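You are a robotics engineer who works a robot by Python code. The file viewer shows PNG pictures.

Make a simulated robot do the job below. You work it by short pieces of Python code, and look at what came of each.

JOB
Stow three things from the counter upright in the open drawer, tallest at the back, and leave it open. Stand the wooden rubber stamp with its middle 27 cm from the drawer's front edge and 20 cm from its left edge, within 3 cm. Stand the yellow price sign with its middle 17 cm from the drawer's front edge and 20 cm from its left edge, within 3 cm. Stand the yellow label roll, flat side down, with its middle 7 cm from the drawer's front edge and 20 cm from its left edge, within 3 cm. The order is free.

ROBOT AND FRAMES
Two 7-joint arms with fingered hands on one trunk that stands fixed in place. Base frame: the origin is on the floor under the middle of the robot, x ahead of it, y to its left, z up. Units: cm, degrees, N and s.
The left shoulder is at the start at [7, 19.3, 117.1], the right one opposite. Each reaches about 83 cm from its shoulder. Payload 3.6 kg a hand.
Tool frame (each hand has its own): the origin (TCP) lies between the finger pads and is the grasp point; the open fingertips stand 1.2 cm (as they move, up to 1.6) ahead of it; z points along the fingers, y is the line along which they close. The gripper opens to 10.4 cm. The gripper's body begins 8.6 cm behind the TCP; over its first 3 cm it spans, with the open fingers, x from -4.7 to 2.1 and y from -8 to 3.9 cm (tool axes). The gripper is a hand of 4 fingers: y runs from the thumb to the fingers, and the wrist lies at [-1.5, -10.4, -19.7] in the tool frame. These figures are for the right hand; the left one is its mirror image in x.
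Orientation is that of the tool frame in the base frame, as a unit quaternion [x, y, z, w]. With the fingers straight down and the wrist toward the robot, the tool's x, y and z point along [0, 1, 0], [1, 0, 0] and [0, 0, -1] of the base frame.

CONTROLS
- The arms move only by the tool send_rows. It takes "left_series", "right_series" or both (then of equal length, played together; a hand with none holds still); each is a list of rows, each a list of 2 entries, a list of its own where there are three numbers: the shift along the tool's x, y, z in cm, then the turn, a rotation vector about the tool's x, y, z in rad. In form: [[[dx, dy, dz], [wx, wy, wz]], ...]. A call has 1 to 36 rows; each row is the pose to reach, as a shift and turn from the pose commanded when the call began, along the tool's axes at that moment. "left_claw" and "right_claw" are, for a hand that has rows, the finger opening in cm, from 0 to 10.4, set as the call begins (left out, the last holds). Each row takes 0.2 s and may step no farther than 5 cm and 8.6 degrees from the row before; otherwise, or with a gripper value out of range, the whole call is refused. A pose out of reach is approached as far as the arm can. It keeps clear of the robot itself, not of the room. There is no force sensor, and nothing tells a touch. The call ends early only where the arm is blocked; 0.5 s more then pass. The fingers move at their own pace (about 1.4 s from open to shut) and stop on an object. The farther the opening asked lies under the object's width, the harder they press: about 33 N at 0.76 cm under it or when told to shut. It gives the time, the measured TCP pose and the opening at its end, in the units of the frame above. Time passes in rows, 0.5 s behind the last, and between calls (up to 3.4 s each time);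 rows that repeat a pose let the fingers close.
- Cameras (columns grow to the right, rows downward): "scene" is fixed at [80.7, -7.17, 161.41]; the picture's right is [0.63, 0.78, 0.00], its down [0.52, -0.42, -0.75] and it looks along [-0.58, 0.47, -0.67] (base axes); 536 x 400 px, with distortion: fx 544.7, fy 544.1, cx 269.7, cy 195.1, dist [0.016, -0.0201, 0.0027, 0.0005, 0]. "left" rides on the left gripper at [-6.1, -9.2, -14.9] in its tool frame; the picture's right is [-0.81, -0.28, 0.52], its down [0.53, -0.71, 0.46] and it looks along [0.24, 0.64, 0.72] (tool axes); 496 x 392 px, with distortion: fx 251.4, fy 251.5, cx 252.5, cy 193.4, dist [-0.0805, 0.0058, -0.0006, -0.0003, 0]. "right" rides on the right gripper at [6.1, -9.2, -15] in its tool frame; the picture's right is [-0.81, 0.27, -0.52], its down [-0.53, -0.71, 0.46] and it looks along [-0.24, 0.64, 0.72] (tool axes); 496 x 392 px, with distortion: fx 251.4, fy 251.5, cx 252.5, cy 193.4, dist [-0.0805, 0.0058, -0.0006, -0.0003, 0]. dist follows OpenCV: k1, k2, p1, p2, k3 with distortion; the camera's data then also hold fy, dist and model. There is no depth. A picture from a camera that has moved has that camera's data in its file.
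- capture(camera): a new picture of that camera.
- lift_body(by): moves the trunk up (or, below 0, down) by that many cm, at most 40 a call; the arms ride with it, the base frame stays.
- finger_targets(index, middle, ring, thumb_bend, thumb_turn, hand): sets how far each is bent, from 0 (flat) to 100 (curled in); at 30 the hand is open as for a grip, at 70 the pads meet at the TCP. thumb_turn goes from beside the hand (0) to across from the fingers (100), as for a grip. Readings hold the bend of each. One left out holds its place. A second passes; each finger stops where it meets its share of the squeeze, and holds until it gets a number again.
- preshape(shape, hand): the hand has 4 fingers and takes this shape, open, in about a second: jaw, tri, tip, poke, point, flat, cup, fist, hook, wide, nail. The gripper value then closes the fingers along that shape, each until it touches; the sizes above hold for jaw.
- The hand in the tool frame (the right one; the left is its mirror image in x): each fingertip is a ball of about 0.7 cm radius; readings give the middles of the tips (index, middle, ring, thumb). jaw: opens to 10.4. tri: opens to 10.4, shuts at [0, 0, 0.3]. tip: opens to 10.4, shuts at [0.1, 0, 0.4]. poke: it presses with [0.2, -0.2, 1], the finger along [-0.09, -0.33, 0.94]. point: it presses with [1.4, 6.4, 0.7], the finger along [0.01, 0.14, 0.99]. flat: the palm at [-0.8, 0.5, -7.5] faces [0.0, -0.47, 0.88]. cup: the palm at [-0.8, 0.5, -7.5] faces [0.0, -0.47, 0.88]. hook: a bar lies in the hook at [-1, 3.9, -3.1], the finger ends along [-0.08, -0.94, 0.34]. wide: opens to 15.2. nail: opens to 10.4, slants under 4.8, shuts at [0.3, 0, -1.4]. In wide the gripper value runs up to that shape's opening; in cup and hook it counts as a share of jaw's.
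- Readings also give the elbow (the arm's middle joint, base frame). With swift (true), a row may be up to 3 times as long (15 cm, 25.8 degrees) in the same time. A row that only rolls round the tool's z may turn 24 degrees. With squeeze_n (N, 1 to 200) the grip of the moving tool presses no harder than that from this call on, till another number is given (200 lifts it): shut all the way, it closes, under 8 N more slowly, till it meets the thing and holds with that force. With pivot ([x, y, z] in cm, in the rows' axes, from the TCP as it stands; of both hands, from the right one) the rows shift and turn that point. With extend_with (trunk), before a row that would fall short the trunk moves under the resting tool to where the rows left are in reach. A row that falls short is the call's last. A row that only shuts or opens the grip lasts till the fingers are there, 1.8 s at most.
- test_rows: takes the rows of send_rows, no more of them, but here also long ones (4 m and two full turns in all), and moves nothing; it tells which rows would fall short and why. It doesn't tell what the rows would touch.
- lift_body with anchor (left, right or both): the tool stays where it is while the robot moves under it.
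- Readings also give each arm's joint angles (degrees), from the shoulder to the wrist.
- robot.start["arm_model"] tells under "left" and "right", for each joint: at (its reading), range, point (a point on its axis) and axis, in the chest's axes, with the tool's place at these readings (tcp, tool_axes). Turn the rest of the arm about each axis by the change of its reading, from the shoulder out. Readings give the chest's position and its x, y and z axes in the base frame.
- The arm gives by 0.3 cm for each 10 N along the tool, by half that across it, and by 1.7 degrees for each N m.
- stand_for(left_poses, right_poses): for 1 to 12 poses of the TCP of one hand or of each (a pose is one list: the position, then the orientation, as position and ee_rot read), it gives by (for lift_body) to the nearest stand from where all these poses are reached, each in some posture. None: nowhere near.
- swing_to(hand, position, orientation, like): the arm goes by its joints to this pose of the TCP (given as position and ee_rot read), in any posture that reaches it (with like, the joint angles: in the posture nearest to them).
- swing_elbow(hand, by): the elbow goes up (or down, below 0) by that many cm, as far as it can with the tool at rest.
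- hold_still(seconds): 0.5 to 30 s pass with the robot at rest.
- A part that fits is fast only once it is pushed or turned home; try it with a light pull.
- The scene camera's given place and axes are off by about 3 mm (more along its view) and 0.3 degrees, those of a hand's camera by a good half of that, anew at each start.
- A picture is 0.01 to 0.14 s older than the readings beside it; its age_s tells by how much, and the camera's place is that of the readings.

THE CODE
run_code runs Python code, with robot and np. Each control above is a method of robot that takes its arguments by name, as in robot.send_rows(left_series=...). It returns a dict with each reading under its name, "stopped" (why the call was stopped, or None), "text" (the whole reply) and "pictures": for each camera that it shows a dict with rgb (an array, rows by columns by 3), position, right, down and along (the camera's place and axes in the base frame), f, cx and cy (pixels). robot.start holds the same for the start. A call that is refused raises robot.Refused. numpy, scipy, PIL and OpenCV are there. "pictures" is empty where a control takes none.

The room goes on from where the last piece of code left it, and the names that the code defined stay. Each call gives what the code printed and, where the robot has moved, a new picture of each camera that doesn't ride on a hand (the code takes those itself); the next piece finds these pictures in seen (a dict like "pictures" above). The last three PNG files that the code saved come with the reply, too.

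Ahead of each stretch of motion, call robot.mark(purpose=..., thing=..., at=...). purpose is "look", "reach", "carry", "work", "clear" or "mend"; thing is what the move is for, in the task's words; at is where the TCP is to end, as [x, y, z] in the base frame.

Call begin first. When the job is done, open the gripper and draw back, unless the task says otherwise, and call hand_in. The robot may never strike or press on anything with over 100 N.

Request:
begin()

```text
The code runs in /workdir/runs/start0.
time_s: 0.0
left_position: [29.39, 40.48, 122.19]
left_ee_rot: [0.707, 0.708, 0.0, -0.001]
left_finger_gap: 10.39
left_shape: jaw
left_bend: [30.0, 30.0, 30.0, 30.0, 97.0]
left_fingertips: [[-0.63, 5.76, 0.28], [1.11, 5.88, 0.4], [2.77, 6.0, 0.0], [-0.04, -5.97, 0.2]]
left_joint angles: [5.3, 84.6, 87.0, 118.4, 101.2, -115.2, 25.5]
left_elbow: [7.24, 50.59, 116.84]
right_position: [41.81, 4.45, 120.15]
right_ee_rot: [0.707, 0.707, 0.0, 0.0]
right_finger_gap: 10.36
right_shape: jaw
right_bend: [30.0, 30.0, 30.0, 30.0, 97.0]
right_fingertips: [[0.62, 5.79, 0.24], [-1.04, 5.88, 0.31], [-2.81, 5.9, 0.03], [-0.04, -5.83, 0.25]]
right_joint angles: [138.9, 13.0, -66.5, 107.9, 80.3, -113.2, 89.8]
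right_elbow: [35.59, -23.65, 129.04]
trunk travel left (down, up): [-40.4, 13.2]
chest position: [5.27, 0.03, 118.03]
chest axes: [[0.8837, 0.0004, -0.468], [-0.0004, 1.0, 0.0], [0.468, 0.0002, 0.8837]]
at 0 s; pictures: scene
```

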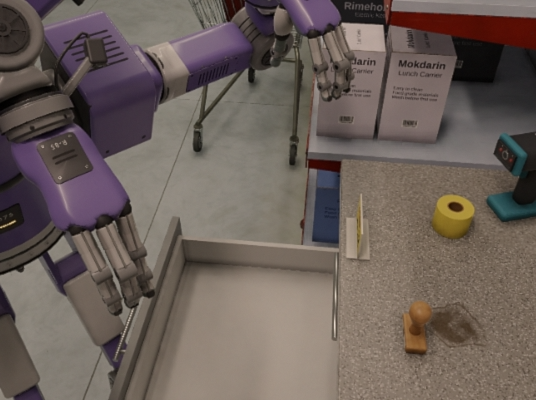

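```python
from PIL import Image
import json
s=robot.start
for k,v in s.items():
    if k not in('pictures',): print(k, v if k!='arm_model' else json.dumps(v,default=str))
P={}
for c in ['scene','left','right']:
    r=robot.capture(camera=c)
    p=r['pictures'][c]; P[c]=p
    print(c,{k:v for k,v in p.items() if k!='rgb'})
    im=Image.fromarray(p['rgb']); im.resize((im.width*2,im.height*2),Image.LANCZOS).save(c+'.png')
```

```text
stopped None
text time_s: 0.0
left_position: [29.39, 40.48, 122.19]
left_ee_rot: [0.707, 0.708, 0.0, -0.001]
left_finger_gap: 10.39
left_shape: jaw
left_bend: [30.0, 30.0, 30.0, 30.0, 97.0]
left_fingertips: [[-0.63, 5.76, 0.28], [1.11, 5.88, 0.4], [2.77, 6.0, 0.0], [-0.04, -5.97, 0.2]]
left_joint angles: [5.3, 84.6, 87.0, 118.4, 101.2, -115.2, 25.5]
left_elbow: [7.24, 50.59, 116.84]
right_position: [41.81, 4.45, 120.15]
right_ee_rot: [0.707, 0.707, 0.0, 0.0]
right_finger_gap: 10.36
right_shape: jaw
right_bend: [30.0, 30.0, 30.0, 30.0, 97.0]
right_fingertips: [[0.62, 5.79, 0.24], [-1.04, 5.88, 0.31], [-2.81, 5.9, 0.03], [-0.04, -5.83, 0.25]]
right_joint angles: [138.9, 13.0, -66.5, 107.9, 80.3, -113.2, 89.8]
right_elbow: [35.59, -23.65, 129.04]
trunk travel left (down, up): [-40.4, 13.2]
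chest position: [5.27, 0.03, 118.03]
chest axes: [[0.8837, 0.0004, -0.468], [-0.0004, 1.0, 0.0], [0.468, 0.0002, 0.8837]]
time_s 0.0
left_position [29.39, 40.48, 122.19]
left_ee_rot [0.707, 0.708, 0.0, -0.001]
left_finger_gap 10.39
left_shape jaw
left_bend [30.0, 30.0, 30.0, 30.0, 97.0]
left_fingertips [[-0.63, 5.76, 0.28], [1.11, 5.88, 0.4], [2.77, 6.0, 0.0], [-0.04, -5.97, 0.2]]
left_joint angles [5.3, 84.6, 87.0, 118.4, 101.2, -115.2, 25.5]
left_elbow [7.24, 50.59, 116.84]
right_position [41.81, 4.45, 120.15]
right_ee_rot [0.707, 0.707, 0.0, 0.0]
right_finger_gap 10.36
right_shape jaw
right_bend [30.0, 30.0, 30.0, 30.0, 97.0]
right_fingertips [[0.62, 5.79, 0.24], [-1.04, 5.88, 0.31], [-2.81, 5.9, 0.03], [-0.04, -5.83, 0.25]]
right_joint angles [138.9, 13.0, -66.5, 107.9, 80.3, -113.2, 89.8]
right_elbow [35.59, -23.65, 129.04]
trunk travel left (down, up) [-40.4, 13.2]
chest position [5.27, 0.03, 118.03]
chest axes [[0.8837, 0.0004, -0.468], [-0.0004, 1.0, 0.0], [0.468, 0.0002, 0.8837]]
arm_model {"left": {"at": [5.28, 84.59, 86.99, 118.37, 101.18, -115.17, 25.51], "range": [[-66.0, 170.0], [-23.0, 147.0], [-147.0, 147.0], [2.0, 144.0], [-164.0, 164.0], [-115.0, 115.0], [-172.0, 172.0]], "point": [[2.0, 12.46, 0.0], [2.0, 19.26, 0.0], [2.08, 28.58, -0.88], [2.16, 50.6, -0.03], [1.77, 49.69, 9.59], [1.01, 42.05, 27.6], [5.99, 42.05, 25.27]], "axis": [[0.0, -1.0, 0.0], [0.9958, 0.0, 0.0921], [-0.0087, -0.9955, 0.0939], [0.9992, -0.0049, 0.04], [0.0387, 0.3901, -0.92], [-0.1828, -0.9023, -0.3903], [-0.9056, 0.0, 0.4242]], "slides": [false, false, false, false, false, false, false], "tcp": [19.47, 40.55, 15.06], "tool_axes": [[0.0002, 1.0, 0.0004], [0.8837, -0.0003, 0.468], [0.468, 0.0003, -0.8837]]}, "right": {"at": [138.94, 13.0, -66.47, 107.92, 80.34, -113.2, 89.75], "range":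 [[-66.0, 170.0], [-23.0, 147.0], [-147.0, 147.0], [2.0, 144.0], [-164.0, 164.0], [-115.0, 115.0], [-172.0, 172.0]], "point": [[2.0, -12.46, 0.0], [2.0, -19.26, 0.0], [7.99, -21.37, 6.88], [21.49, -23.68, 24.14], [19.85, -15.03, 28.13], [12.91, 2.98, 31.49], [17.89, 2.97, 29.16]], "axis": [[0.0, -1.0, 0.0], [0.754, 0.0, -0.6569], [0.6401, -0.225, 0.7346], [-0.7503, -0.389, 0.5345], [-0.3544, 0.9192, 0.1715], [0.4242, -0.0054, 0.9055], [0.9055, -0.0002, -0.4243]], "slides": [false, false, false, false, false, false, false], "tcp": [31.37, 4.47, 18.95], "tool_axes": [[0.0007, 1.0, 0.0008], [0.8838, -0.001, 0.4679], [0.4679, 0.0004, -0.8838]]}}
scene {'position': array([ 80.7 ,  -7.17, 161.41]), 'right': array([0.6276, 0.7786, 0.    ]), 'down': array([ 0.518 , -0.4176, -0.7465]), 'along': array([-0.5812,  0.4685, -0.6654]), 'f': 544.7, 'cx': 269.7, 'cy': 195.1, 'fy': 544.1, 'dist': array([ 0.016 , -0.0201,  0.0027,  0.0005,  0.    ]), 'model': 'radial', 'age_s': 0.084}
left {'position': array([ 20.18,  34.54, 137.13]), 'right': array([-0.2748, -0.81  , -0.518 ]), 'down': array([-0.7131,  0.5331, -0.4553]), 'along': array([ 0.645 ,  0.2443, -0.7241]), 'f': 251.4, 'cx': 252.5, 'cy': 193.4, 'fy': 251.5, 'dist': array([-0.0805,  0.0058, -0.0006, -0.0003,  0.    ]), 'model': 'radial', 'age_s': 0.042}
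right {'position': array([ 32.68,  10.57, 135.05]), 'right': array([ 0.2753, -0.8101,  0.5177]), 'down': array([-0.7127, -0.5334, -0.4555]), 'along': array([ 0.6451, -0.2436, -0.7242]), 'f': 251.4, 'cx': 252.5, 'cy': 193.4, 'fy': 251.5, 'dist': array([-0.0805,  0.0058, -0.0006, -0.0003,  0.    ]), 'model': 'radial', 'age_s': 0.051}
at 0 s; pictures: scene.png, left.png, right.png
```

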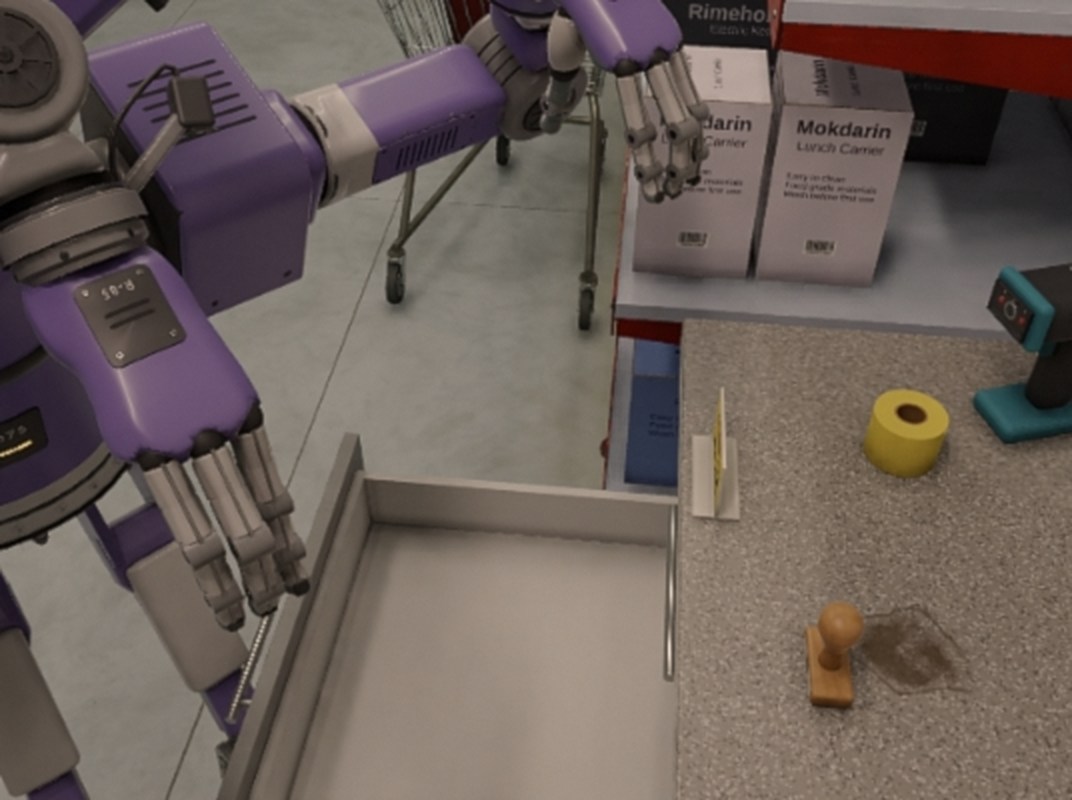

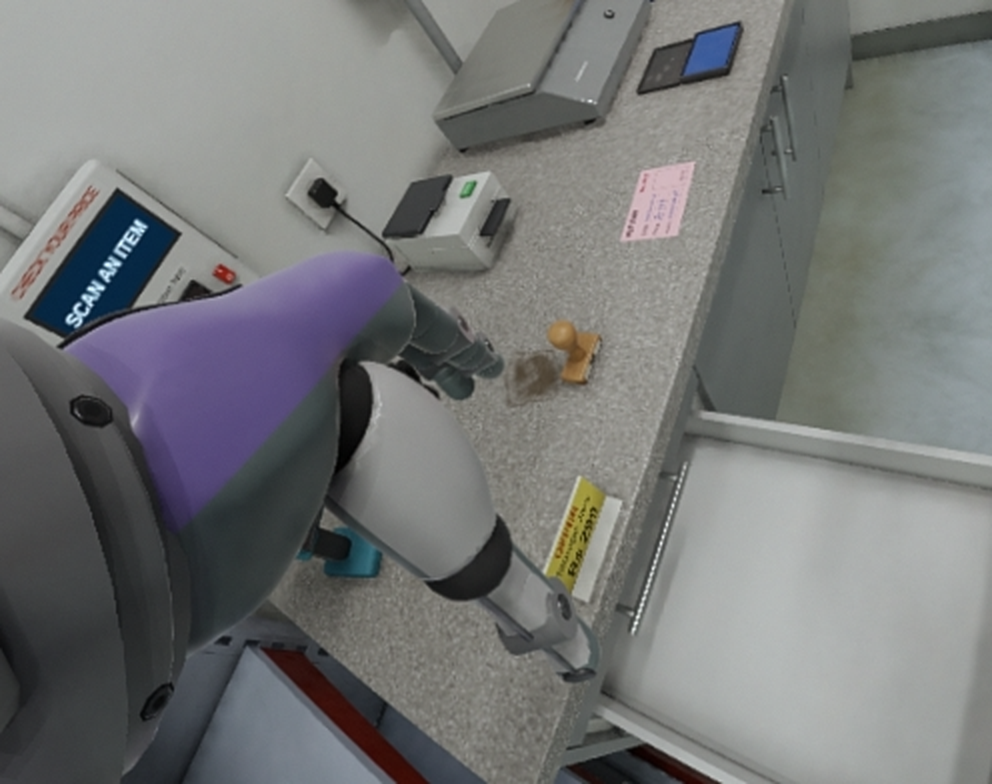

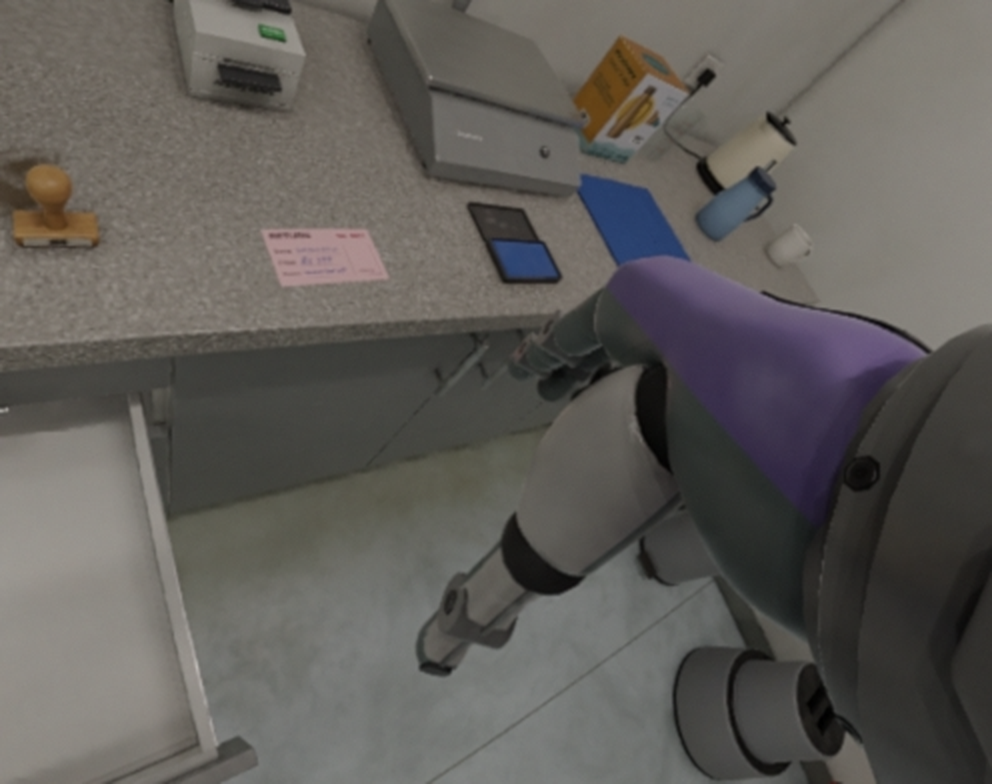

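```python
import cv2
from PIL import ImageDraw
from scipy.spatial.transform import Rotation as R
def K(p): return np.array([[p['f'],0,p['cx']],[0,p.get('fy',p['f']),p['cy']],[0,0,1.]])
def Rc(p):
    M=np.array([p['right'],p['down'],p['along']],float).T
    U,_,V=np.linalg.svd(M); return U@V
def ray(p,u,v):
    n=cv2.undistortPointsIter(np.array([[[u,v]]],float),K(p),np.array(p['dist'],float),None,None,(3,100,1e-9))[0,0]
    d=Rc(p)@np.array([n[0],n[1],1]); return np.array(p['position'],float),d/np.linalg.norm(d)
def onz(p,u,v,z):
    o,d=ray(p,u,v); return o+d*(z-o[2])/d[2]
def proj(p,X):
    X=np.atleast_2d(np.array(X,float)); Y=(X-p['position'])@Rc(p)
    return cv2.projectPoints(Y,np.zeros(3),np.zeros(3),K(p),np.array(p['dist'],float))[0][:,0]
def tri(*obs):
    A=np.zeros((3,3));b=np.zeros(3);rs=[]
    for p,u,v in obs:
        o,d=ray(p,u,v);M=np.eye(3)-np.outer(d,d);A+=M;b+=M@o;rs.append((o,M))
    X=np.linalg.solve(A,b); return X.round(2),[round(float(np.linalg.norm(M@(X-o))),2) for o,M in rs]
def crop(p,box,s,name,pts=None,step=10):
    x0,y0,x1,y1=box
    im=Image.fromarray(p['rgb']).crop(box).resize(((x1-x0)*s,(y1-y0)*s),Image.BICUBIC)
    d=ImageDraw.Draw(im)
    for x in range((x0//step+1)*step,x1,step):
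        X=(x-x0+.5)*s; d.line([X,0,X,8],fill='red'); d.text((X+2,8),str(x),fill='red')
    for y in range((y0//step+1)*step,y1,step):
        Y=(y-y0+.5)*s; d.line([0,Y,8,Y],fill='red'); d.text((10,Y-5),str(y),fill='red')
    if pts is not None:
        for u,v in pts:
            X=(u-x0+.5)*s;Y=(v-y0+.5)*s; d.ellipse([X-2,Y-2,X+2,Y+2],fill='cyan')
    im.save(name)
crop(P['scene'],(325,175,495,365),6,'a.png')
crop(P['left'],(250,145,370,385),5,'b.png')
crop(P['right'],(0,70,150,392),4,'c.png',step=20)
```

```text
at 0 s; pictures: a.png, b.png, c.png
```

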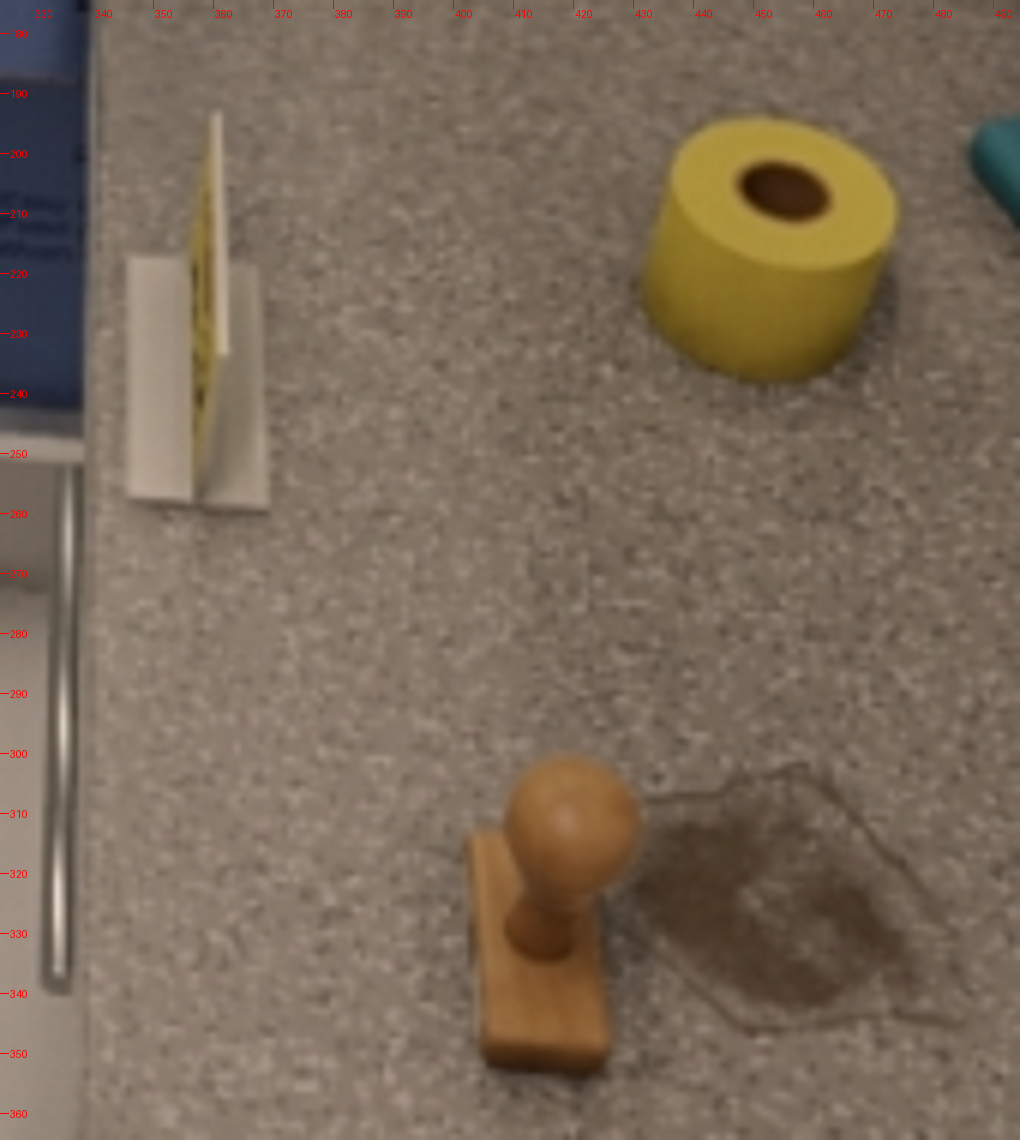

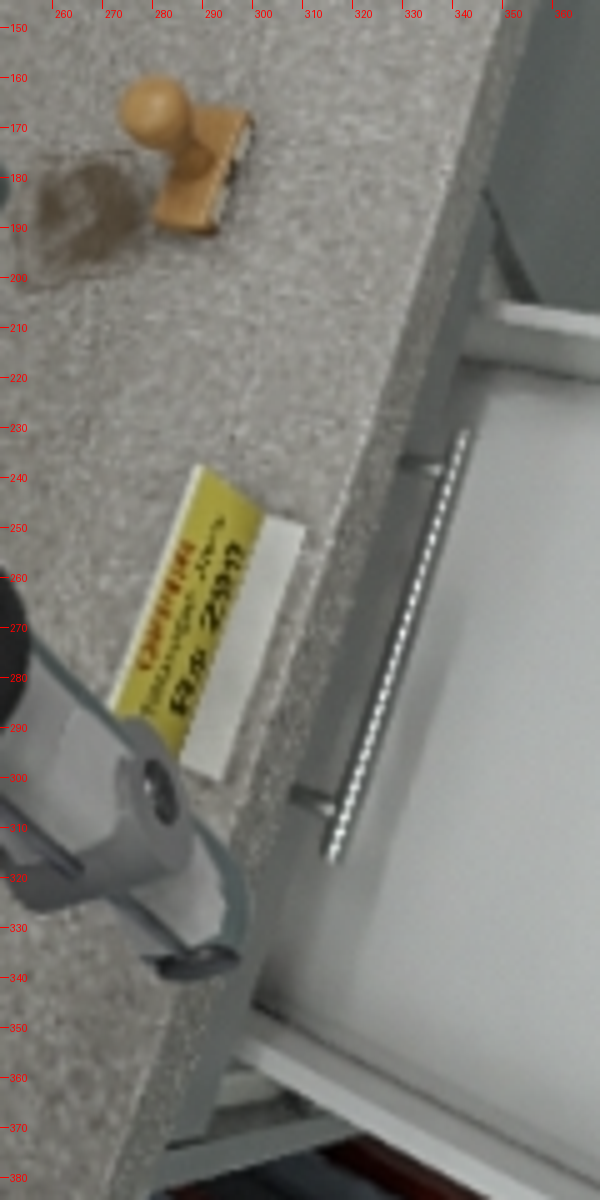

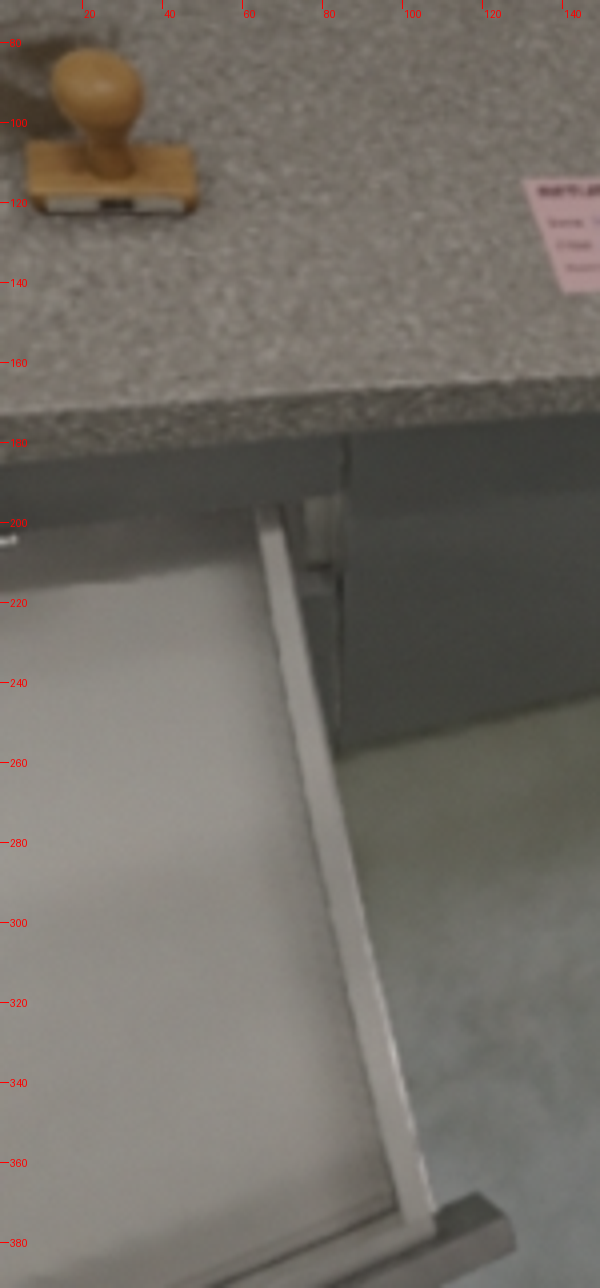

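```python
S,L,Rr=P['scene'],P['left'],P['right']
def c2(box,s,X,Y): return box[0]+X/s-.5, box[1]+Y/s-.5
A=lambda X,Y:(S,)+c2((325,175),6,X,Y)
B=lambda X,Y:(L,)+c2((250,145),5,X,Y)
C=lambda X,Y:(Rr,)+c2((0,70),4,X,Y)
print('knob',tri(A(573,822),B(155,111),C(98,91)))
print('stamp base top front right',tri(A(482,1042),B(252,111),C(197,192)))
print('stamp base top front left',tri(A(470,833),B(215,222),C(28,195)))
print('sign top right',tri(A(222,353),B(197,464)))
print('sign base front right',tri(A(127,495),B(306,524)))
print('sign base front left',tri(A(127,256),B(222,781)))
print('handle right end',tri(A(57,990),B(465,430),C(17,540)))
crop(S,(100,205,350,400),4,'a.png')
crop(L,(270,180,496,392),5,'b.png')
crop(Rr,(0,330,150,392),7,'c.png')
```

```text
knob (array([57.55, 39.52, 97.19]), [0.39, 0.34, 0.07])
stamp base top front right (array([58.68, 36.24, 92.62]), [0.55, 0.27, 0.36])
stamp base top front left (array([54.38, 40.37, 92.66]), [0.28, 0.05, 0.24])
sign top right (array([41.6 , 44.11, 97.44]), [0.39, 0.39])
sign base front right (array([40.24, 42.61, 91.48]), [0.39, 0.39])
sign base front left (array([33.12, 49.64, 91.34]), [0.34, 0.34])
handle right end (array([45.76, 36.01, 79.71]), [0.57, 0.32, 0.26])
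at 0 s; pictures: a.png, b.png, c.png
```

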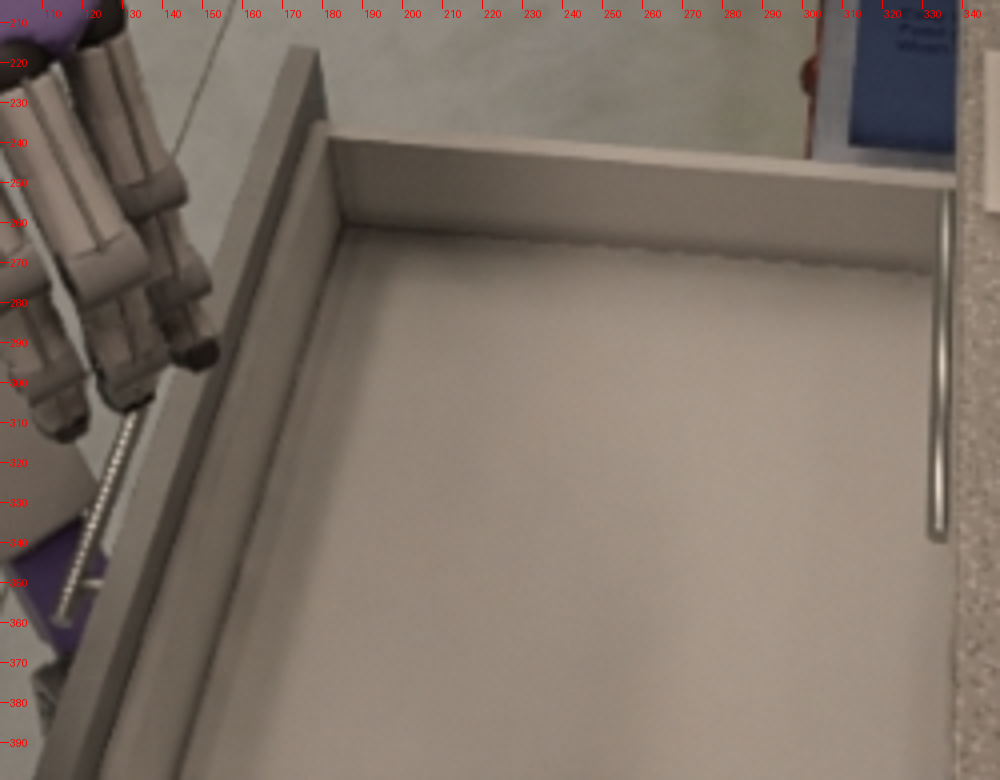

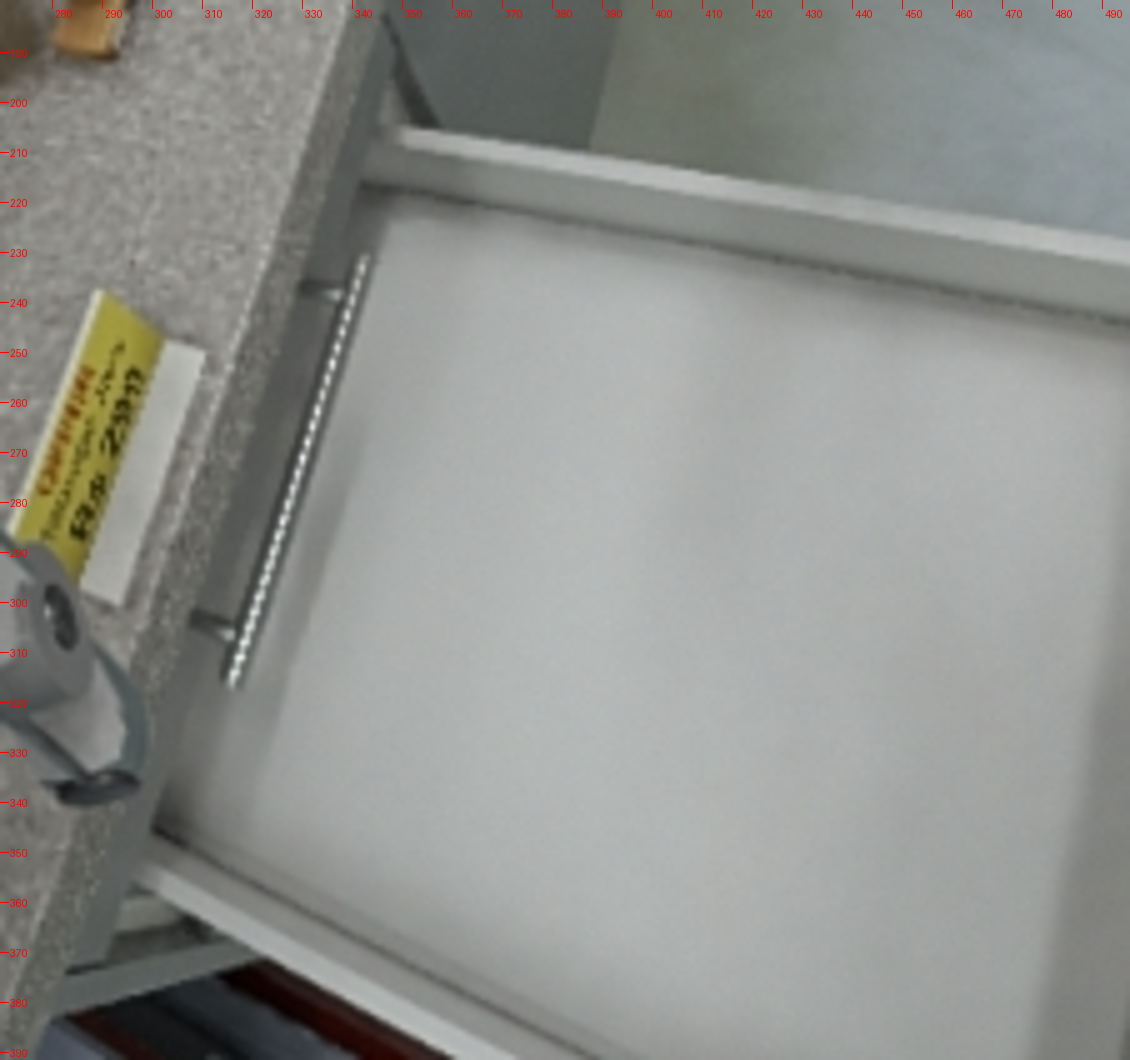

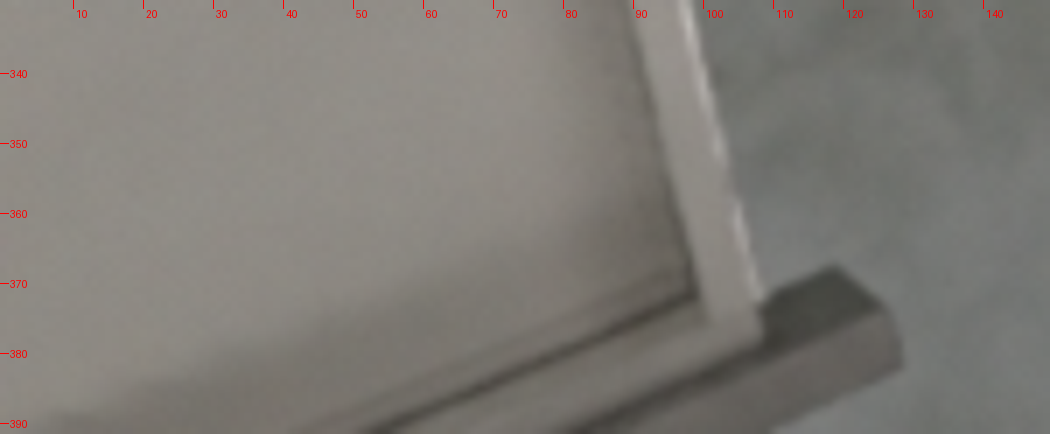

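```python
A2=lambda X,Y:(S,)+c2((100,205),4,X,Y)
B2=lambda X,Y:(L,)+c2((270,180),5,X,Y)
C2=lambda X,Y:(Rr,)+c2((0,330),7,X,Y)
def line_vs(pts1,pts2):
    o,d1=ray(*pts2[0]);_,d2=ray(*pts2[1]);n=np.cross(d1,d2)
    out=[]
    for q in pts1:
        o1,d=ray(*q); out.append((o1+d*((o-o1)@n)/(d@n)).round(2))
    return out
print('left wall inner top',line_vs([A2(330,137),A2(925,188)],[B2(155,865),B2(515,1055)]))
print('left wall floor',line_vs([A2(343,226),A2(925,273)],[B2(155,829),B2(597,1057)]))
print('right wall inner top',line_vs([C(258,520),C2(705,320)],[B2(402,148),B2(1128,266)]))
print('right wall outer top',line_vs([C(280,520),C2(762,315)],[B2(402,127),B2(1128,239)]))
print('counter edge',line_vs([A(93,20),A(86,1100)],[B(500,0),B(105,1160)]))
print('counter edge',line_vs([C(0,412),C(600,372)],[A(93,20),A(86,1100)]))
for z in (90,90.5,91,91.5):
    print(z,[onz(*q,z).round(1) for q in [A(93,20),A(86,1100),B(500,0),B(105,1160),C(0,412),C(600,372)]])
```

```text
left wall inner top [array([-0.7 , 32.19, 69.28]), array([23.54, 56.88, 68.59])]
left wall floor [array([-0.81, 32.2 , 61.38]), array([24.1 , 57.06, 61.5 ])]
right wall inner top [array([56.59, 32.72, 68.39]), array([28.23,  4.51, 68.8 ])]
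right wall outer top [array([57.14, 31.66, 68.77]), array([28.85,  3.07, 68.37])]
counter edge [array([26.89, 53.46, 94.58]), array([54.09, 26.72, 93.44])]
counter edge [array([46.47, 34.36, 92.36]), array([62.73, 18.31, 92.23])]
90 [array([23.2, 57.6, 90. ]), array([52.7, 28.4, 90. ]), array([58.3, 24.5, 90. ]), array([23.6, 59.6, 90. ]), array([47.2, 35.7, 90. ]), array([64.3, 18.7, 90. ])]
90.5 [array([23.6, 57.2, 90.5]), array([52.9, 28.2, 90.5]), array([57.9, 24.6, 90.5]), array([23.5, 59.3, 90.5]), array([47.1, 35.4, 90.5]), array([63.9, 18.6, 90.5])]
91 [array([24. , 56.7, 91. ]), array([53.1, 27.9, 91. ]), array([57.5, 24.7, 91. ]), array([23.5, 59.1, 91. ]), array([46.9, 35.1, 91. ]), array([63.6, 18.5, 91. ])]
91.5 [array([24.4, 56.3, 91.5]), array([53.3, 27.7, 91.5]), array([57.1, 24.8, 91.5]), array([23.5, 58.8, 91.5]), array([46.8, 34.8, 91.5]), array([63.2, 18.4, 91.5])]
at 0 s; pictures: none, as the robot has not moved
```

```python
q=np.sqrt(.5)
def ab(p): p=np.array(p,float); return np.array([q*(p[0]+p[1]),q*(p[1]-p[0]),p[2]]).round(2)
def xy(a,b,z): return np.array([q*(a-b),q*(a+b),z])
print('front-left floor',ab(onz(*A2(343,226),61.4)),'front floor',ab(onz(*A2(180,775),61.4)))
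print('front-left top',ab(onz(*A2(330,137),68.8)),ab(onz(*A2(125,775),68.8)), 'outer',ab(onz(*A2(312,122),68.8)))
print('right cam',ab(onz(*C2(705,320),68.8)),ab(onz(*C2(762,340),68.8)),ab(onz(*C2(697,293),61.4)),ab(onz(*C2(375,432),61.4)))
for z in (71,72,73,74,75):
    print(z,'panel',ab(onz(*A2(318,47),z)),ab(onz(*A2(292,45),z)),ab(onz(*A2(75,775),z)),ab(onz(*A2(35,775),z)),'|',ab(onz(*C2(885,308),z)),ab(onz(*C2(903,368),z)))
print('sign base',[ab(onz(*A(*w),91.35)) for w in [(127,256),(127,495),(268,508),(258,265)]],[ab(onz(*B(*w),91.35)) for w in [(306,524),(222,781),(264,514)]])
print('sign top',[ab(onz(*A(*w),97.44)) for w in [(216,113),(222,353)]],[ab(onz(*B(*w),97.44)) for w in [(197,464),(110,712)]])
print('stamp',ab([57.55,39.52,97.19]),[ab(onz(*A(*w),92.65)) for w in [(470,833),(482,1042),(608,1042)]],[ab(onz(*B(*w),92.65)) for w in [(252,111),(215,222),(152,222)]],[ab(onz(*C(*w),92.65)) for w in [(28,195),(197,192),(195,147),(27,142)]])
print('knob diam',(640-506)/6/544.7*np.linalg.norm(np.array([57.55,39.52,97.19])-S['position'])*np.cos(np.radians(17))**1.5)
# roll fit
from scipy.optimize import least_squares
top=[(750,118),(690,140),(671,185),(700,235),(760,263),(820,268),(875,250),(898,210),(870,165),(810,128)]
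bot=[(643,295),(665,340),(710,370),(770,382),(825,370),(860,335)]
def res(x):
    o=[]
    for w in top: o.append(np.linalg.norm(onz(*A(*w),91.1+x[3])[:2]-x[:2])-x[2])
    for w in bot: o.append(np.linalg.norm(onz(*A(*w),91.1)[:2]-x[:2])-x[2])
    return o
f=least_squares(res,[42,67,3,4]);print('roll',f.x,np.round(f.fun,2),ab([*f.x[:2],0]))
print('scanner',[onz(S,u,v,92).round(1) for u,v in [(487,201),(502,220),(535,217)]], onz(S,497,150,105).round(1))
crop(S,(0,0,180,330),4,'a.png',step=20)
crop(S,(230,0,400,130),6,'b.png')
```

```text
front-left floor [22.2  23.33 61.4 ] front floor [ 22.18 -12.04  61.4 ]
front-left top [22.11 23.7  68.8 ] [ 21.93 -16.    68.8 ] outer [20.78 24.79 68.8 ]
right cam [ 23.15 -16.78  68.8 ] [ 21.99 -18.04  68.8 ] [ 23.18 -16.88  61.4 ] [23.14 -7.73 61.4 ]
71 panel [20.42 28.86 71.  ] [18.84 28.87 71.  ] [ 20.46 -17.33  71.  ] [ 18.72 -17.51  71.  ] | [ 21.64 -21.17  71.  ] [ 19.93 -21.2   71.  ]
72 panel [20.77 27.86 72.  ] [19.21 27.86 72.  ] [ 20.81 -17.82  72.  ] [ 19.08 -18.    72.  ] | [ 21.78 -21.09  72.  ] [ 20.09 -21.11  72.  ]
73 panel [21.12 26.85 73.  ] [19.57 26.85 73.  ] [ 21.16 -18.32  73.  ] [ 19.45 -18.5   73.  ] | [ 21.92 -21.    73.  ] [ 20.26 -21.03  73.  ]
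74 panel [21.47 25.84 74.  ] [19.94 25.85 74.  ] [ 21.51 -18.81  74.  ] [ 19.82 -18.99  74.  ] | [ 22.06 -20.91  74.  ] [ 20.43 -20.94  74.  ]
75 panel [21.82 24.84 75.  ] [20.31 24.84 75.  ] [ 21.86 -19.31  75.  ] [ 20.19 -19.48  75.  ] | [ 22.2  -20.83  75.  ] [ 20.59 -20.85  75.  ]
sign base [array([58.21, 11.43, 91.35]), array([58.24,  1.56, 91.35]), array([62.22,  1.5 , 91.35]), array([62.21, 11.46, 91.35])] [array([59.04,  1.74, 91.35]), array([58.88, 11.79, 91.35]), array([60.86,  1.82, 91.35])]
sign top [array([60.26, 11.42, 97.44]), array([60.25,  1.49, 97.44])] [array([61.03,  1.86, 97.44]), array([60.85, 10.98, 97.44])]
stamp [ 68.64 -12.75  97.19] [array([ 66.79, -10.16,  92.65]), array([ 66.61, -16.25,  92.65]), array([ 69.61, -15.92,  92.65])] [array([ 67.28, -15.65,  92.65]), array([67.03, -9.87, 92.65]), array([70.21, -9.45, 92.65])] [array([67.29, -9.78, 92.65]), array([ 67.56, -15.85,  92.65]), array([ 70.18, -15.96,  92.65]), array([70.18, -9.78, 92.65])]
knob diam 3.171184126859028
roll [46.22558038 62.63648501  3.23654544  4.63830911] [ 0.09 -0.06 -0.03  0.13  0.04 -0.06 -0.07  0.04 -0.08  0.04 -0.12 -0.
  0.06  0.01 -0.06  0.07] [76.98 11.6   0.  ]
scanner [array([47.1, 72.6, 92. ]), array([51.8, 70.3, 92. ]), array([55.1, 75.7, 92. ])] [ 46.8  70.2 105. ]
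at 0 s; pictures: a.png, b.png
```

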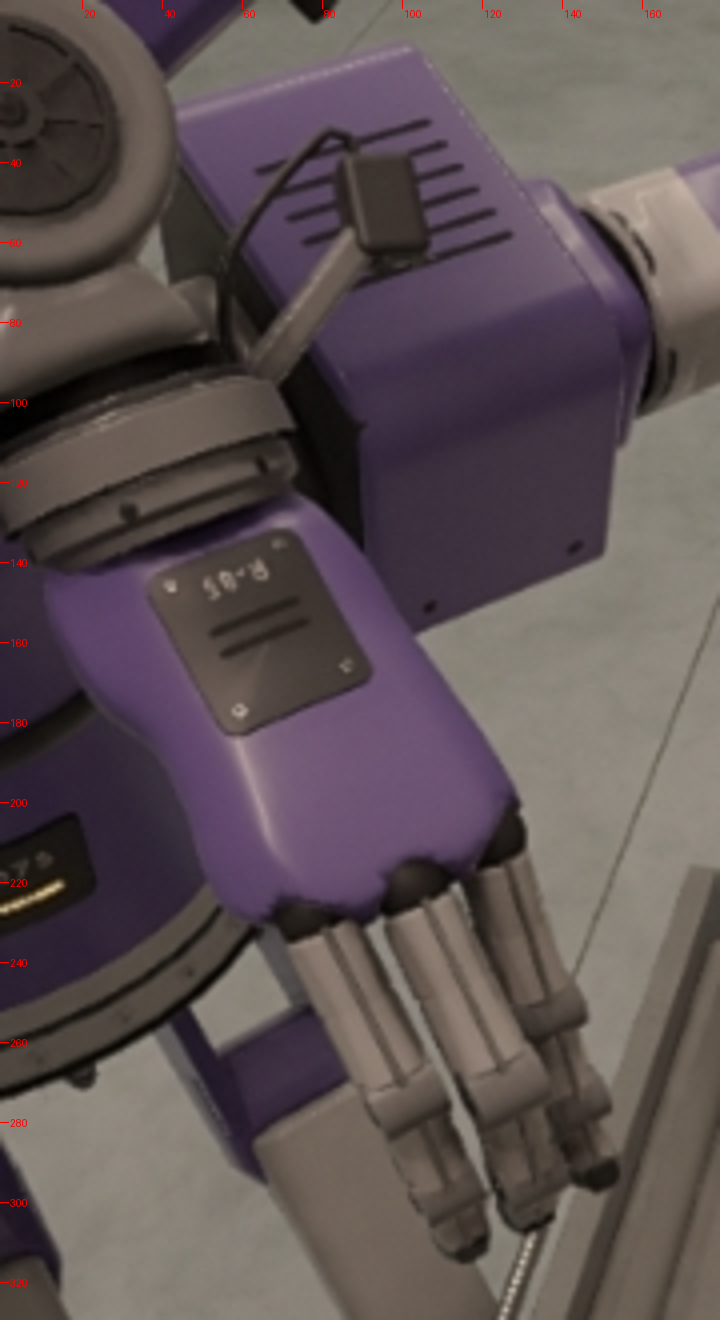

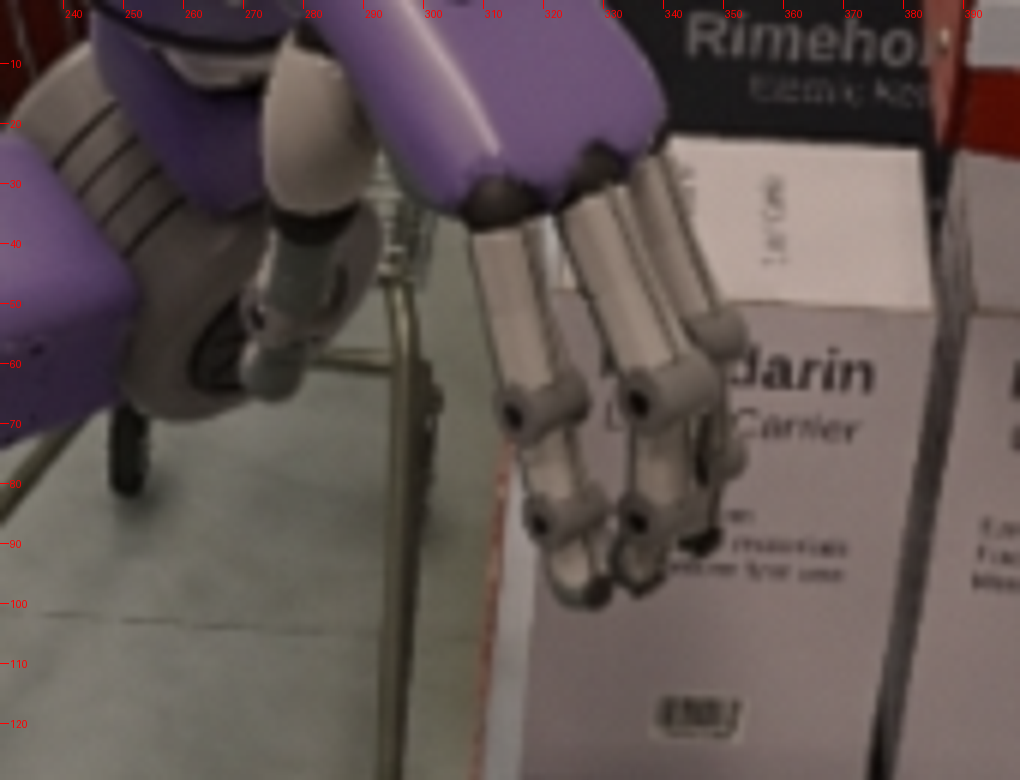

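```python
def tips(r,h):
    Rm=R.from_quat(r[h+'_ee_rot']); return np.array(r[h+'_position'])+Rm.apply(r[h+'_fingertips'])
crop(S,(255,50,365,110),9,'a.png',pts=proj(S,tips(s,'left')))
crop(S,(95,270,170,325),12,'b.png',pts=proj(S,tips(s,'right')))
crop(L,(190,140,320,350),5,'c.png',pts=proj(L,tips(s,'left')))
def ori(yaw,pitch=0,roll=0):
    # fingers down, tool y along heading yaw; pitch>0 leans the fingers toward +y (tool)
    return R.from_euler('z',yaw,degrees=True)*R.from_matrix(np.array([[0,1,0],[1,0,0],[0,0,-1.]]))*R.from_euler('x',-pitch,degrees=True)*R.from_euler('y',roll,degrees=True)
def pose(p,Rm): return list(map(float,p))+list(map(float,Rm.as_quat()))
for name,p,yaws in [('stamp',xy(68.6,-12.8,97),(45,0,-45)),('stampD',xy(48.8,3.5,67.3),(45,0,-45)),('sign',xy(60.7,6.7,95.5),(45,)),('signD',xy(38.8,3.5,66),(45,0,-45)),('roll',xy(77.5,11.7,93.5),(90,45,20,0,-45)),('rollD',xy(28.8,3.5,64),(45,20,0,-20,-45))]:
    for y in yaws:
        r=robot.stand_for(left_poses=[pose(p,ori(y))])
        print(name,y,r['text'] if isinstance(r,dict) else r)
```

```text
stamp 45 by: 0.0
stamp 0 by: 0.0
stamp -45 by: -10.0
stampD 45 by: 0.0
stampD 0 by: 0.0
stampD -45 by: 0.0
sign 45 by: 0.0
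signD 45 by: 0.0
signD 0 by: 0.0
signD -45 by: 0.0
roll 90 by: -10.0
roll 45 by: -10.0
roll 20 by: -10.0
roll 0 by: -10.0
roll -45 by: None
rollD 45 by: 0.0
rollD 20 by: 0.0
rollD 0 by: 0.0
rollD -20 by: 0.0
rollD -45 by: 0.0
at 0 s; pictures: scene, a.png, b.png, c.png
```

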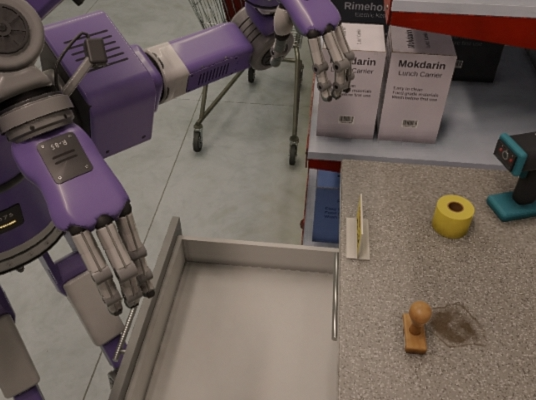

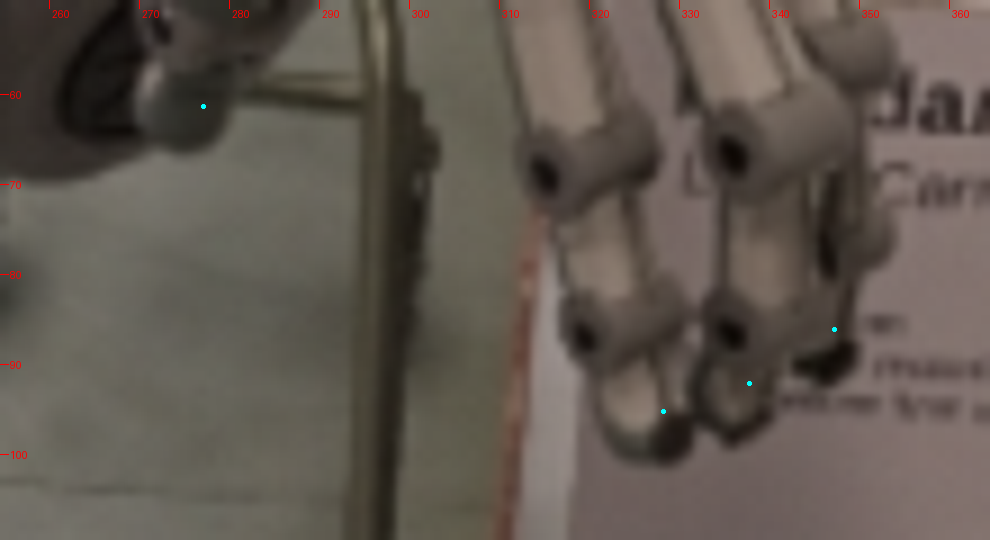

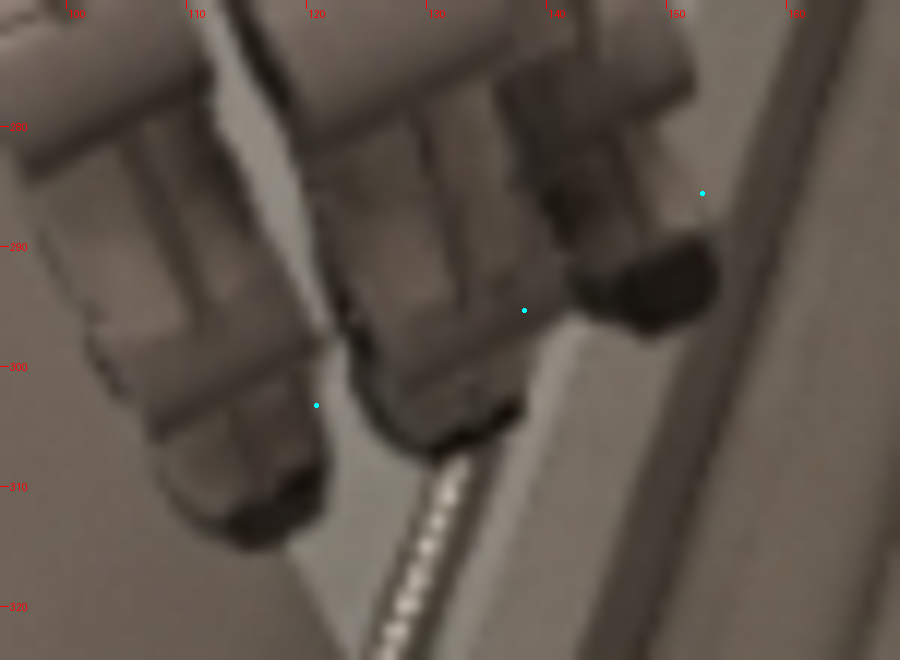

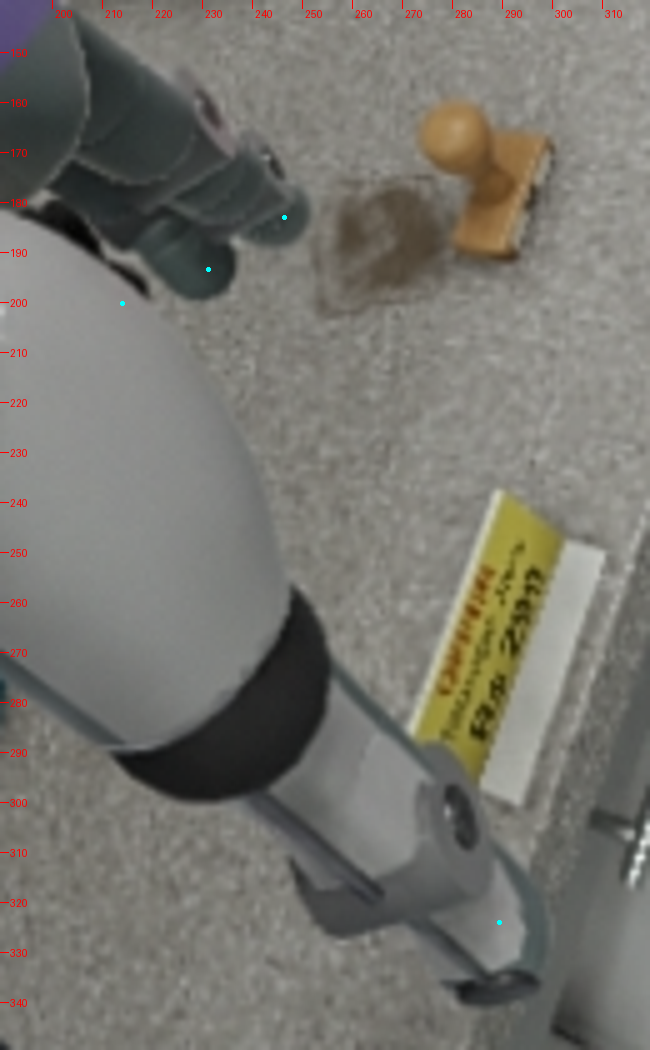

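```python
def adj(p,d):
    p2=dict(p); M=Rc(p)@R.from_rotvec(np.radians(d[3:])).as_matrix()
    p2['position']=np.array(p['position'])+Rc(p)@d[:3]; p2['right'],p2['down'],p2['along']=M.T; return p2
pts_obs=[[A(573,822),B(155,111),C(98,91)],[A(482,1042),B(252,111),C(197,192)],[A(470,833),B(215,222),C(28,195)],[A(222,353),B(197,464)],[A(127,495),B(306,524)],[A(127,256),B(222,781)],[A(57,990),B(465,430),C(17,540)]]
tl,tr=tips(s,'left'),tips(s,'right')
known=[(tl[3],(S,)+c2((255,50),9,183,107)),(tl[0],(S,)+c2((255,50),9,643,418)),(tl[1],(S,)+c2((255,50),9,733,397)),(tl[2],(S,)+c2((255,50),9,818,338)),
 (tr[2],(S,)+c2((95,270),12,245,460)),(tr[1],(S,)+c2((95,270),12,445,365)),(tr[0],(S,)+c2((95,270),12,635,250)),
 (tl[0],(L,)+c2((190,140),5,280,215)),(tl[1],(L,)+c2((190,140),5,203,268))]
# lines in drawer axes: (fixed axis, parameter index of value, parameter index of z, obs)
lines=[(0,0,1,[A(93,20),A(86,1100),B(500,0),B(105,1160),C(0,412),C(600,372)]),
 (1,2,3,[A2(330,137),A2(925,188),B2(155,865),B2(515,1055)]),
 (1,2,4,[A2(343,226),A2(925,273),B2(155,829),B2(597,1057)]),
 (1,5,3,[C(258,520),C2(705,320),B2(402,148),B2(1128,266)]),
 (1,5,4,[B2(362,183),B2(1128,322)]),
 (0,6,4,[A2(343,226),A2(180,775),C2(697,293),C2(375,432)]),
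 (0,6,3,[A2(330,137),C2(705,320)])]
cams=[S,L,Rr]
def ci(p): return [i for i,c in enumerate(cams) if c is p][0]
def resid(x):
    cs=[adj(c,x[6*i:6*i+6]) for i,c in enumerate(cams)]
    o=list(x[:6]/np.array([.3,.3,.5,.3,.3,.3]))+list(x[6:18]/.17)
    g=x[18:25]; th=np.radians(x[25]); e=[np.array([np.cos(th),np.sin(th),0]),np.array([-np.sin(th),np.cos(th),0])]
    for k,ob in enumerate(pts_obs):
        X=x[26+3*k:29+3*k]
        for p,u,v in ob: o+=list((proj(cs[ci(p)],X)[0]-[u,v])/.8)
    for X,(p,u,v) in known: o+=list((proj(cs[ci(p)],X)[0]-[u,v])/1.8)
    for ax,iv,iz,ob in lines:
        for p,u,v in ob: o.append((onz(cs[ci(p)],u,v,g[iz])@e[ax]-g[iv])/.2)
    return np.array(o)
x0=np.r_[np.zeros(18),[57.5,91,23.3,68.8,61.4,-16.8,22.5,45],np.concatenate([tri(*ob)[0] for ob in pts_obs])]
f=least_squares(resid,x0); x=f.x
print(np.round(x[:18].reshape(3,6),2)); print('edge a, counter z, left b, wall z, floor z, right b, front a, yaw',x[18:26].round(2)); print(f.cost, np.abs(f.fun).max())
for k in range(7): print(ab(x[26+3*k:29+3*k]))
dS,dL,dR=x[:6],x[6:12],x[12:18]
S2=adj(S,dS)
def res(x):
    o=[]
    for w in top: o.append(np.linalg.norm(onz(S2,*A(*w)[1:],91.1+x[3])[:2]-x[:2])-x[2])
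    for w in bot: o.append(np.linalg.norm(onz(S2,*A(*w)[1:],91.1)[:2]-x[:2])-x[2])
    return o
f2=least_squares(res,[42,67,3,4]);print('roll',f2.x,ab([*f2.x[:2],0]))
```

```text
[[ 0.1  -0.27  0.68 -0.    0.28 -0.13]
 [ 0.08  0.01 -0.08  0.03  0.06 -0.07]
 [-0.04  0.02 -0.04 -0.05 -0.06 -0.02]]
edge a, counter z, left b, wall z, floor z, right b, front a, yaw [ 57.69  91.63  23.25  69.68  62.19 -16.56  23.18  44.95]
10.303608907768007 1.6457855230687102
[ 68.6  -12.63  97.36]
[ 67.08 -15.73  92.86]
[67.08 -9.74 92.8 ]
[60.71  1.85 97.64]
[58.7   1.76 91.73]
[58.67 11.75 91.51]
[57.86 -6.76 79.96]
roll [46.15437161 63.38115848  3.23693413  4.62305754] [77.45 12.18  0.  ]
at 0 s; pictures: none, as the robot has not moved
```

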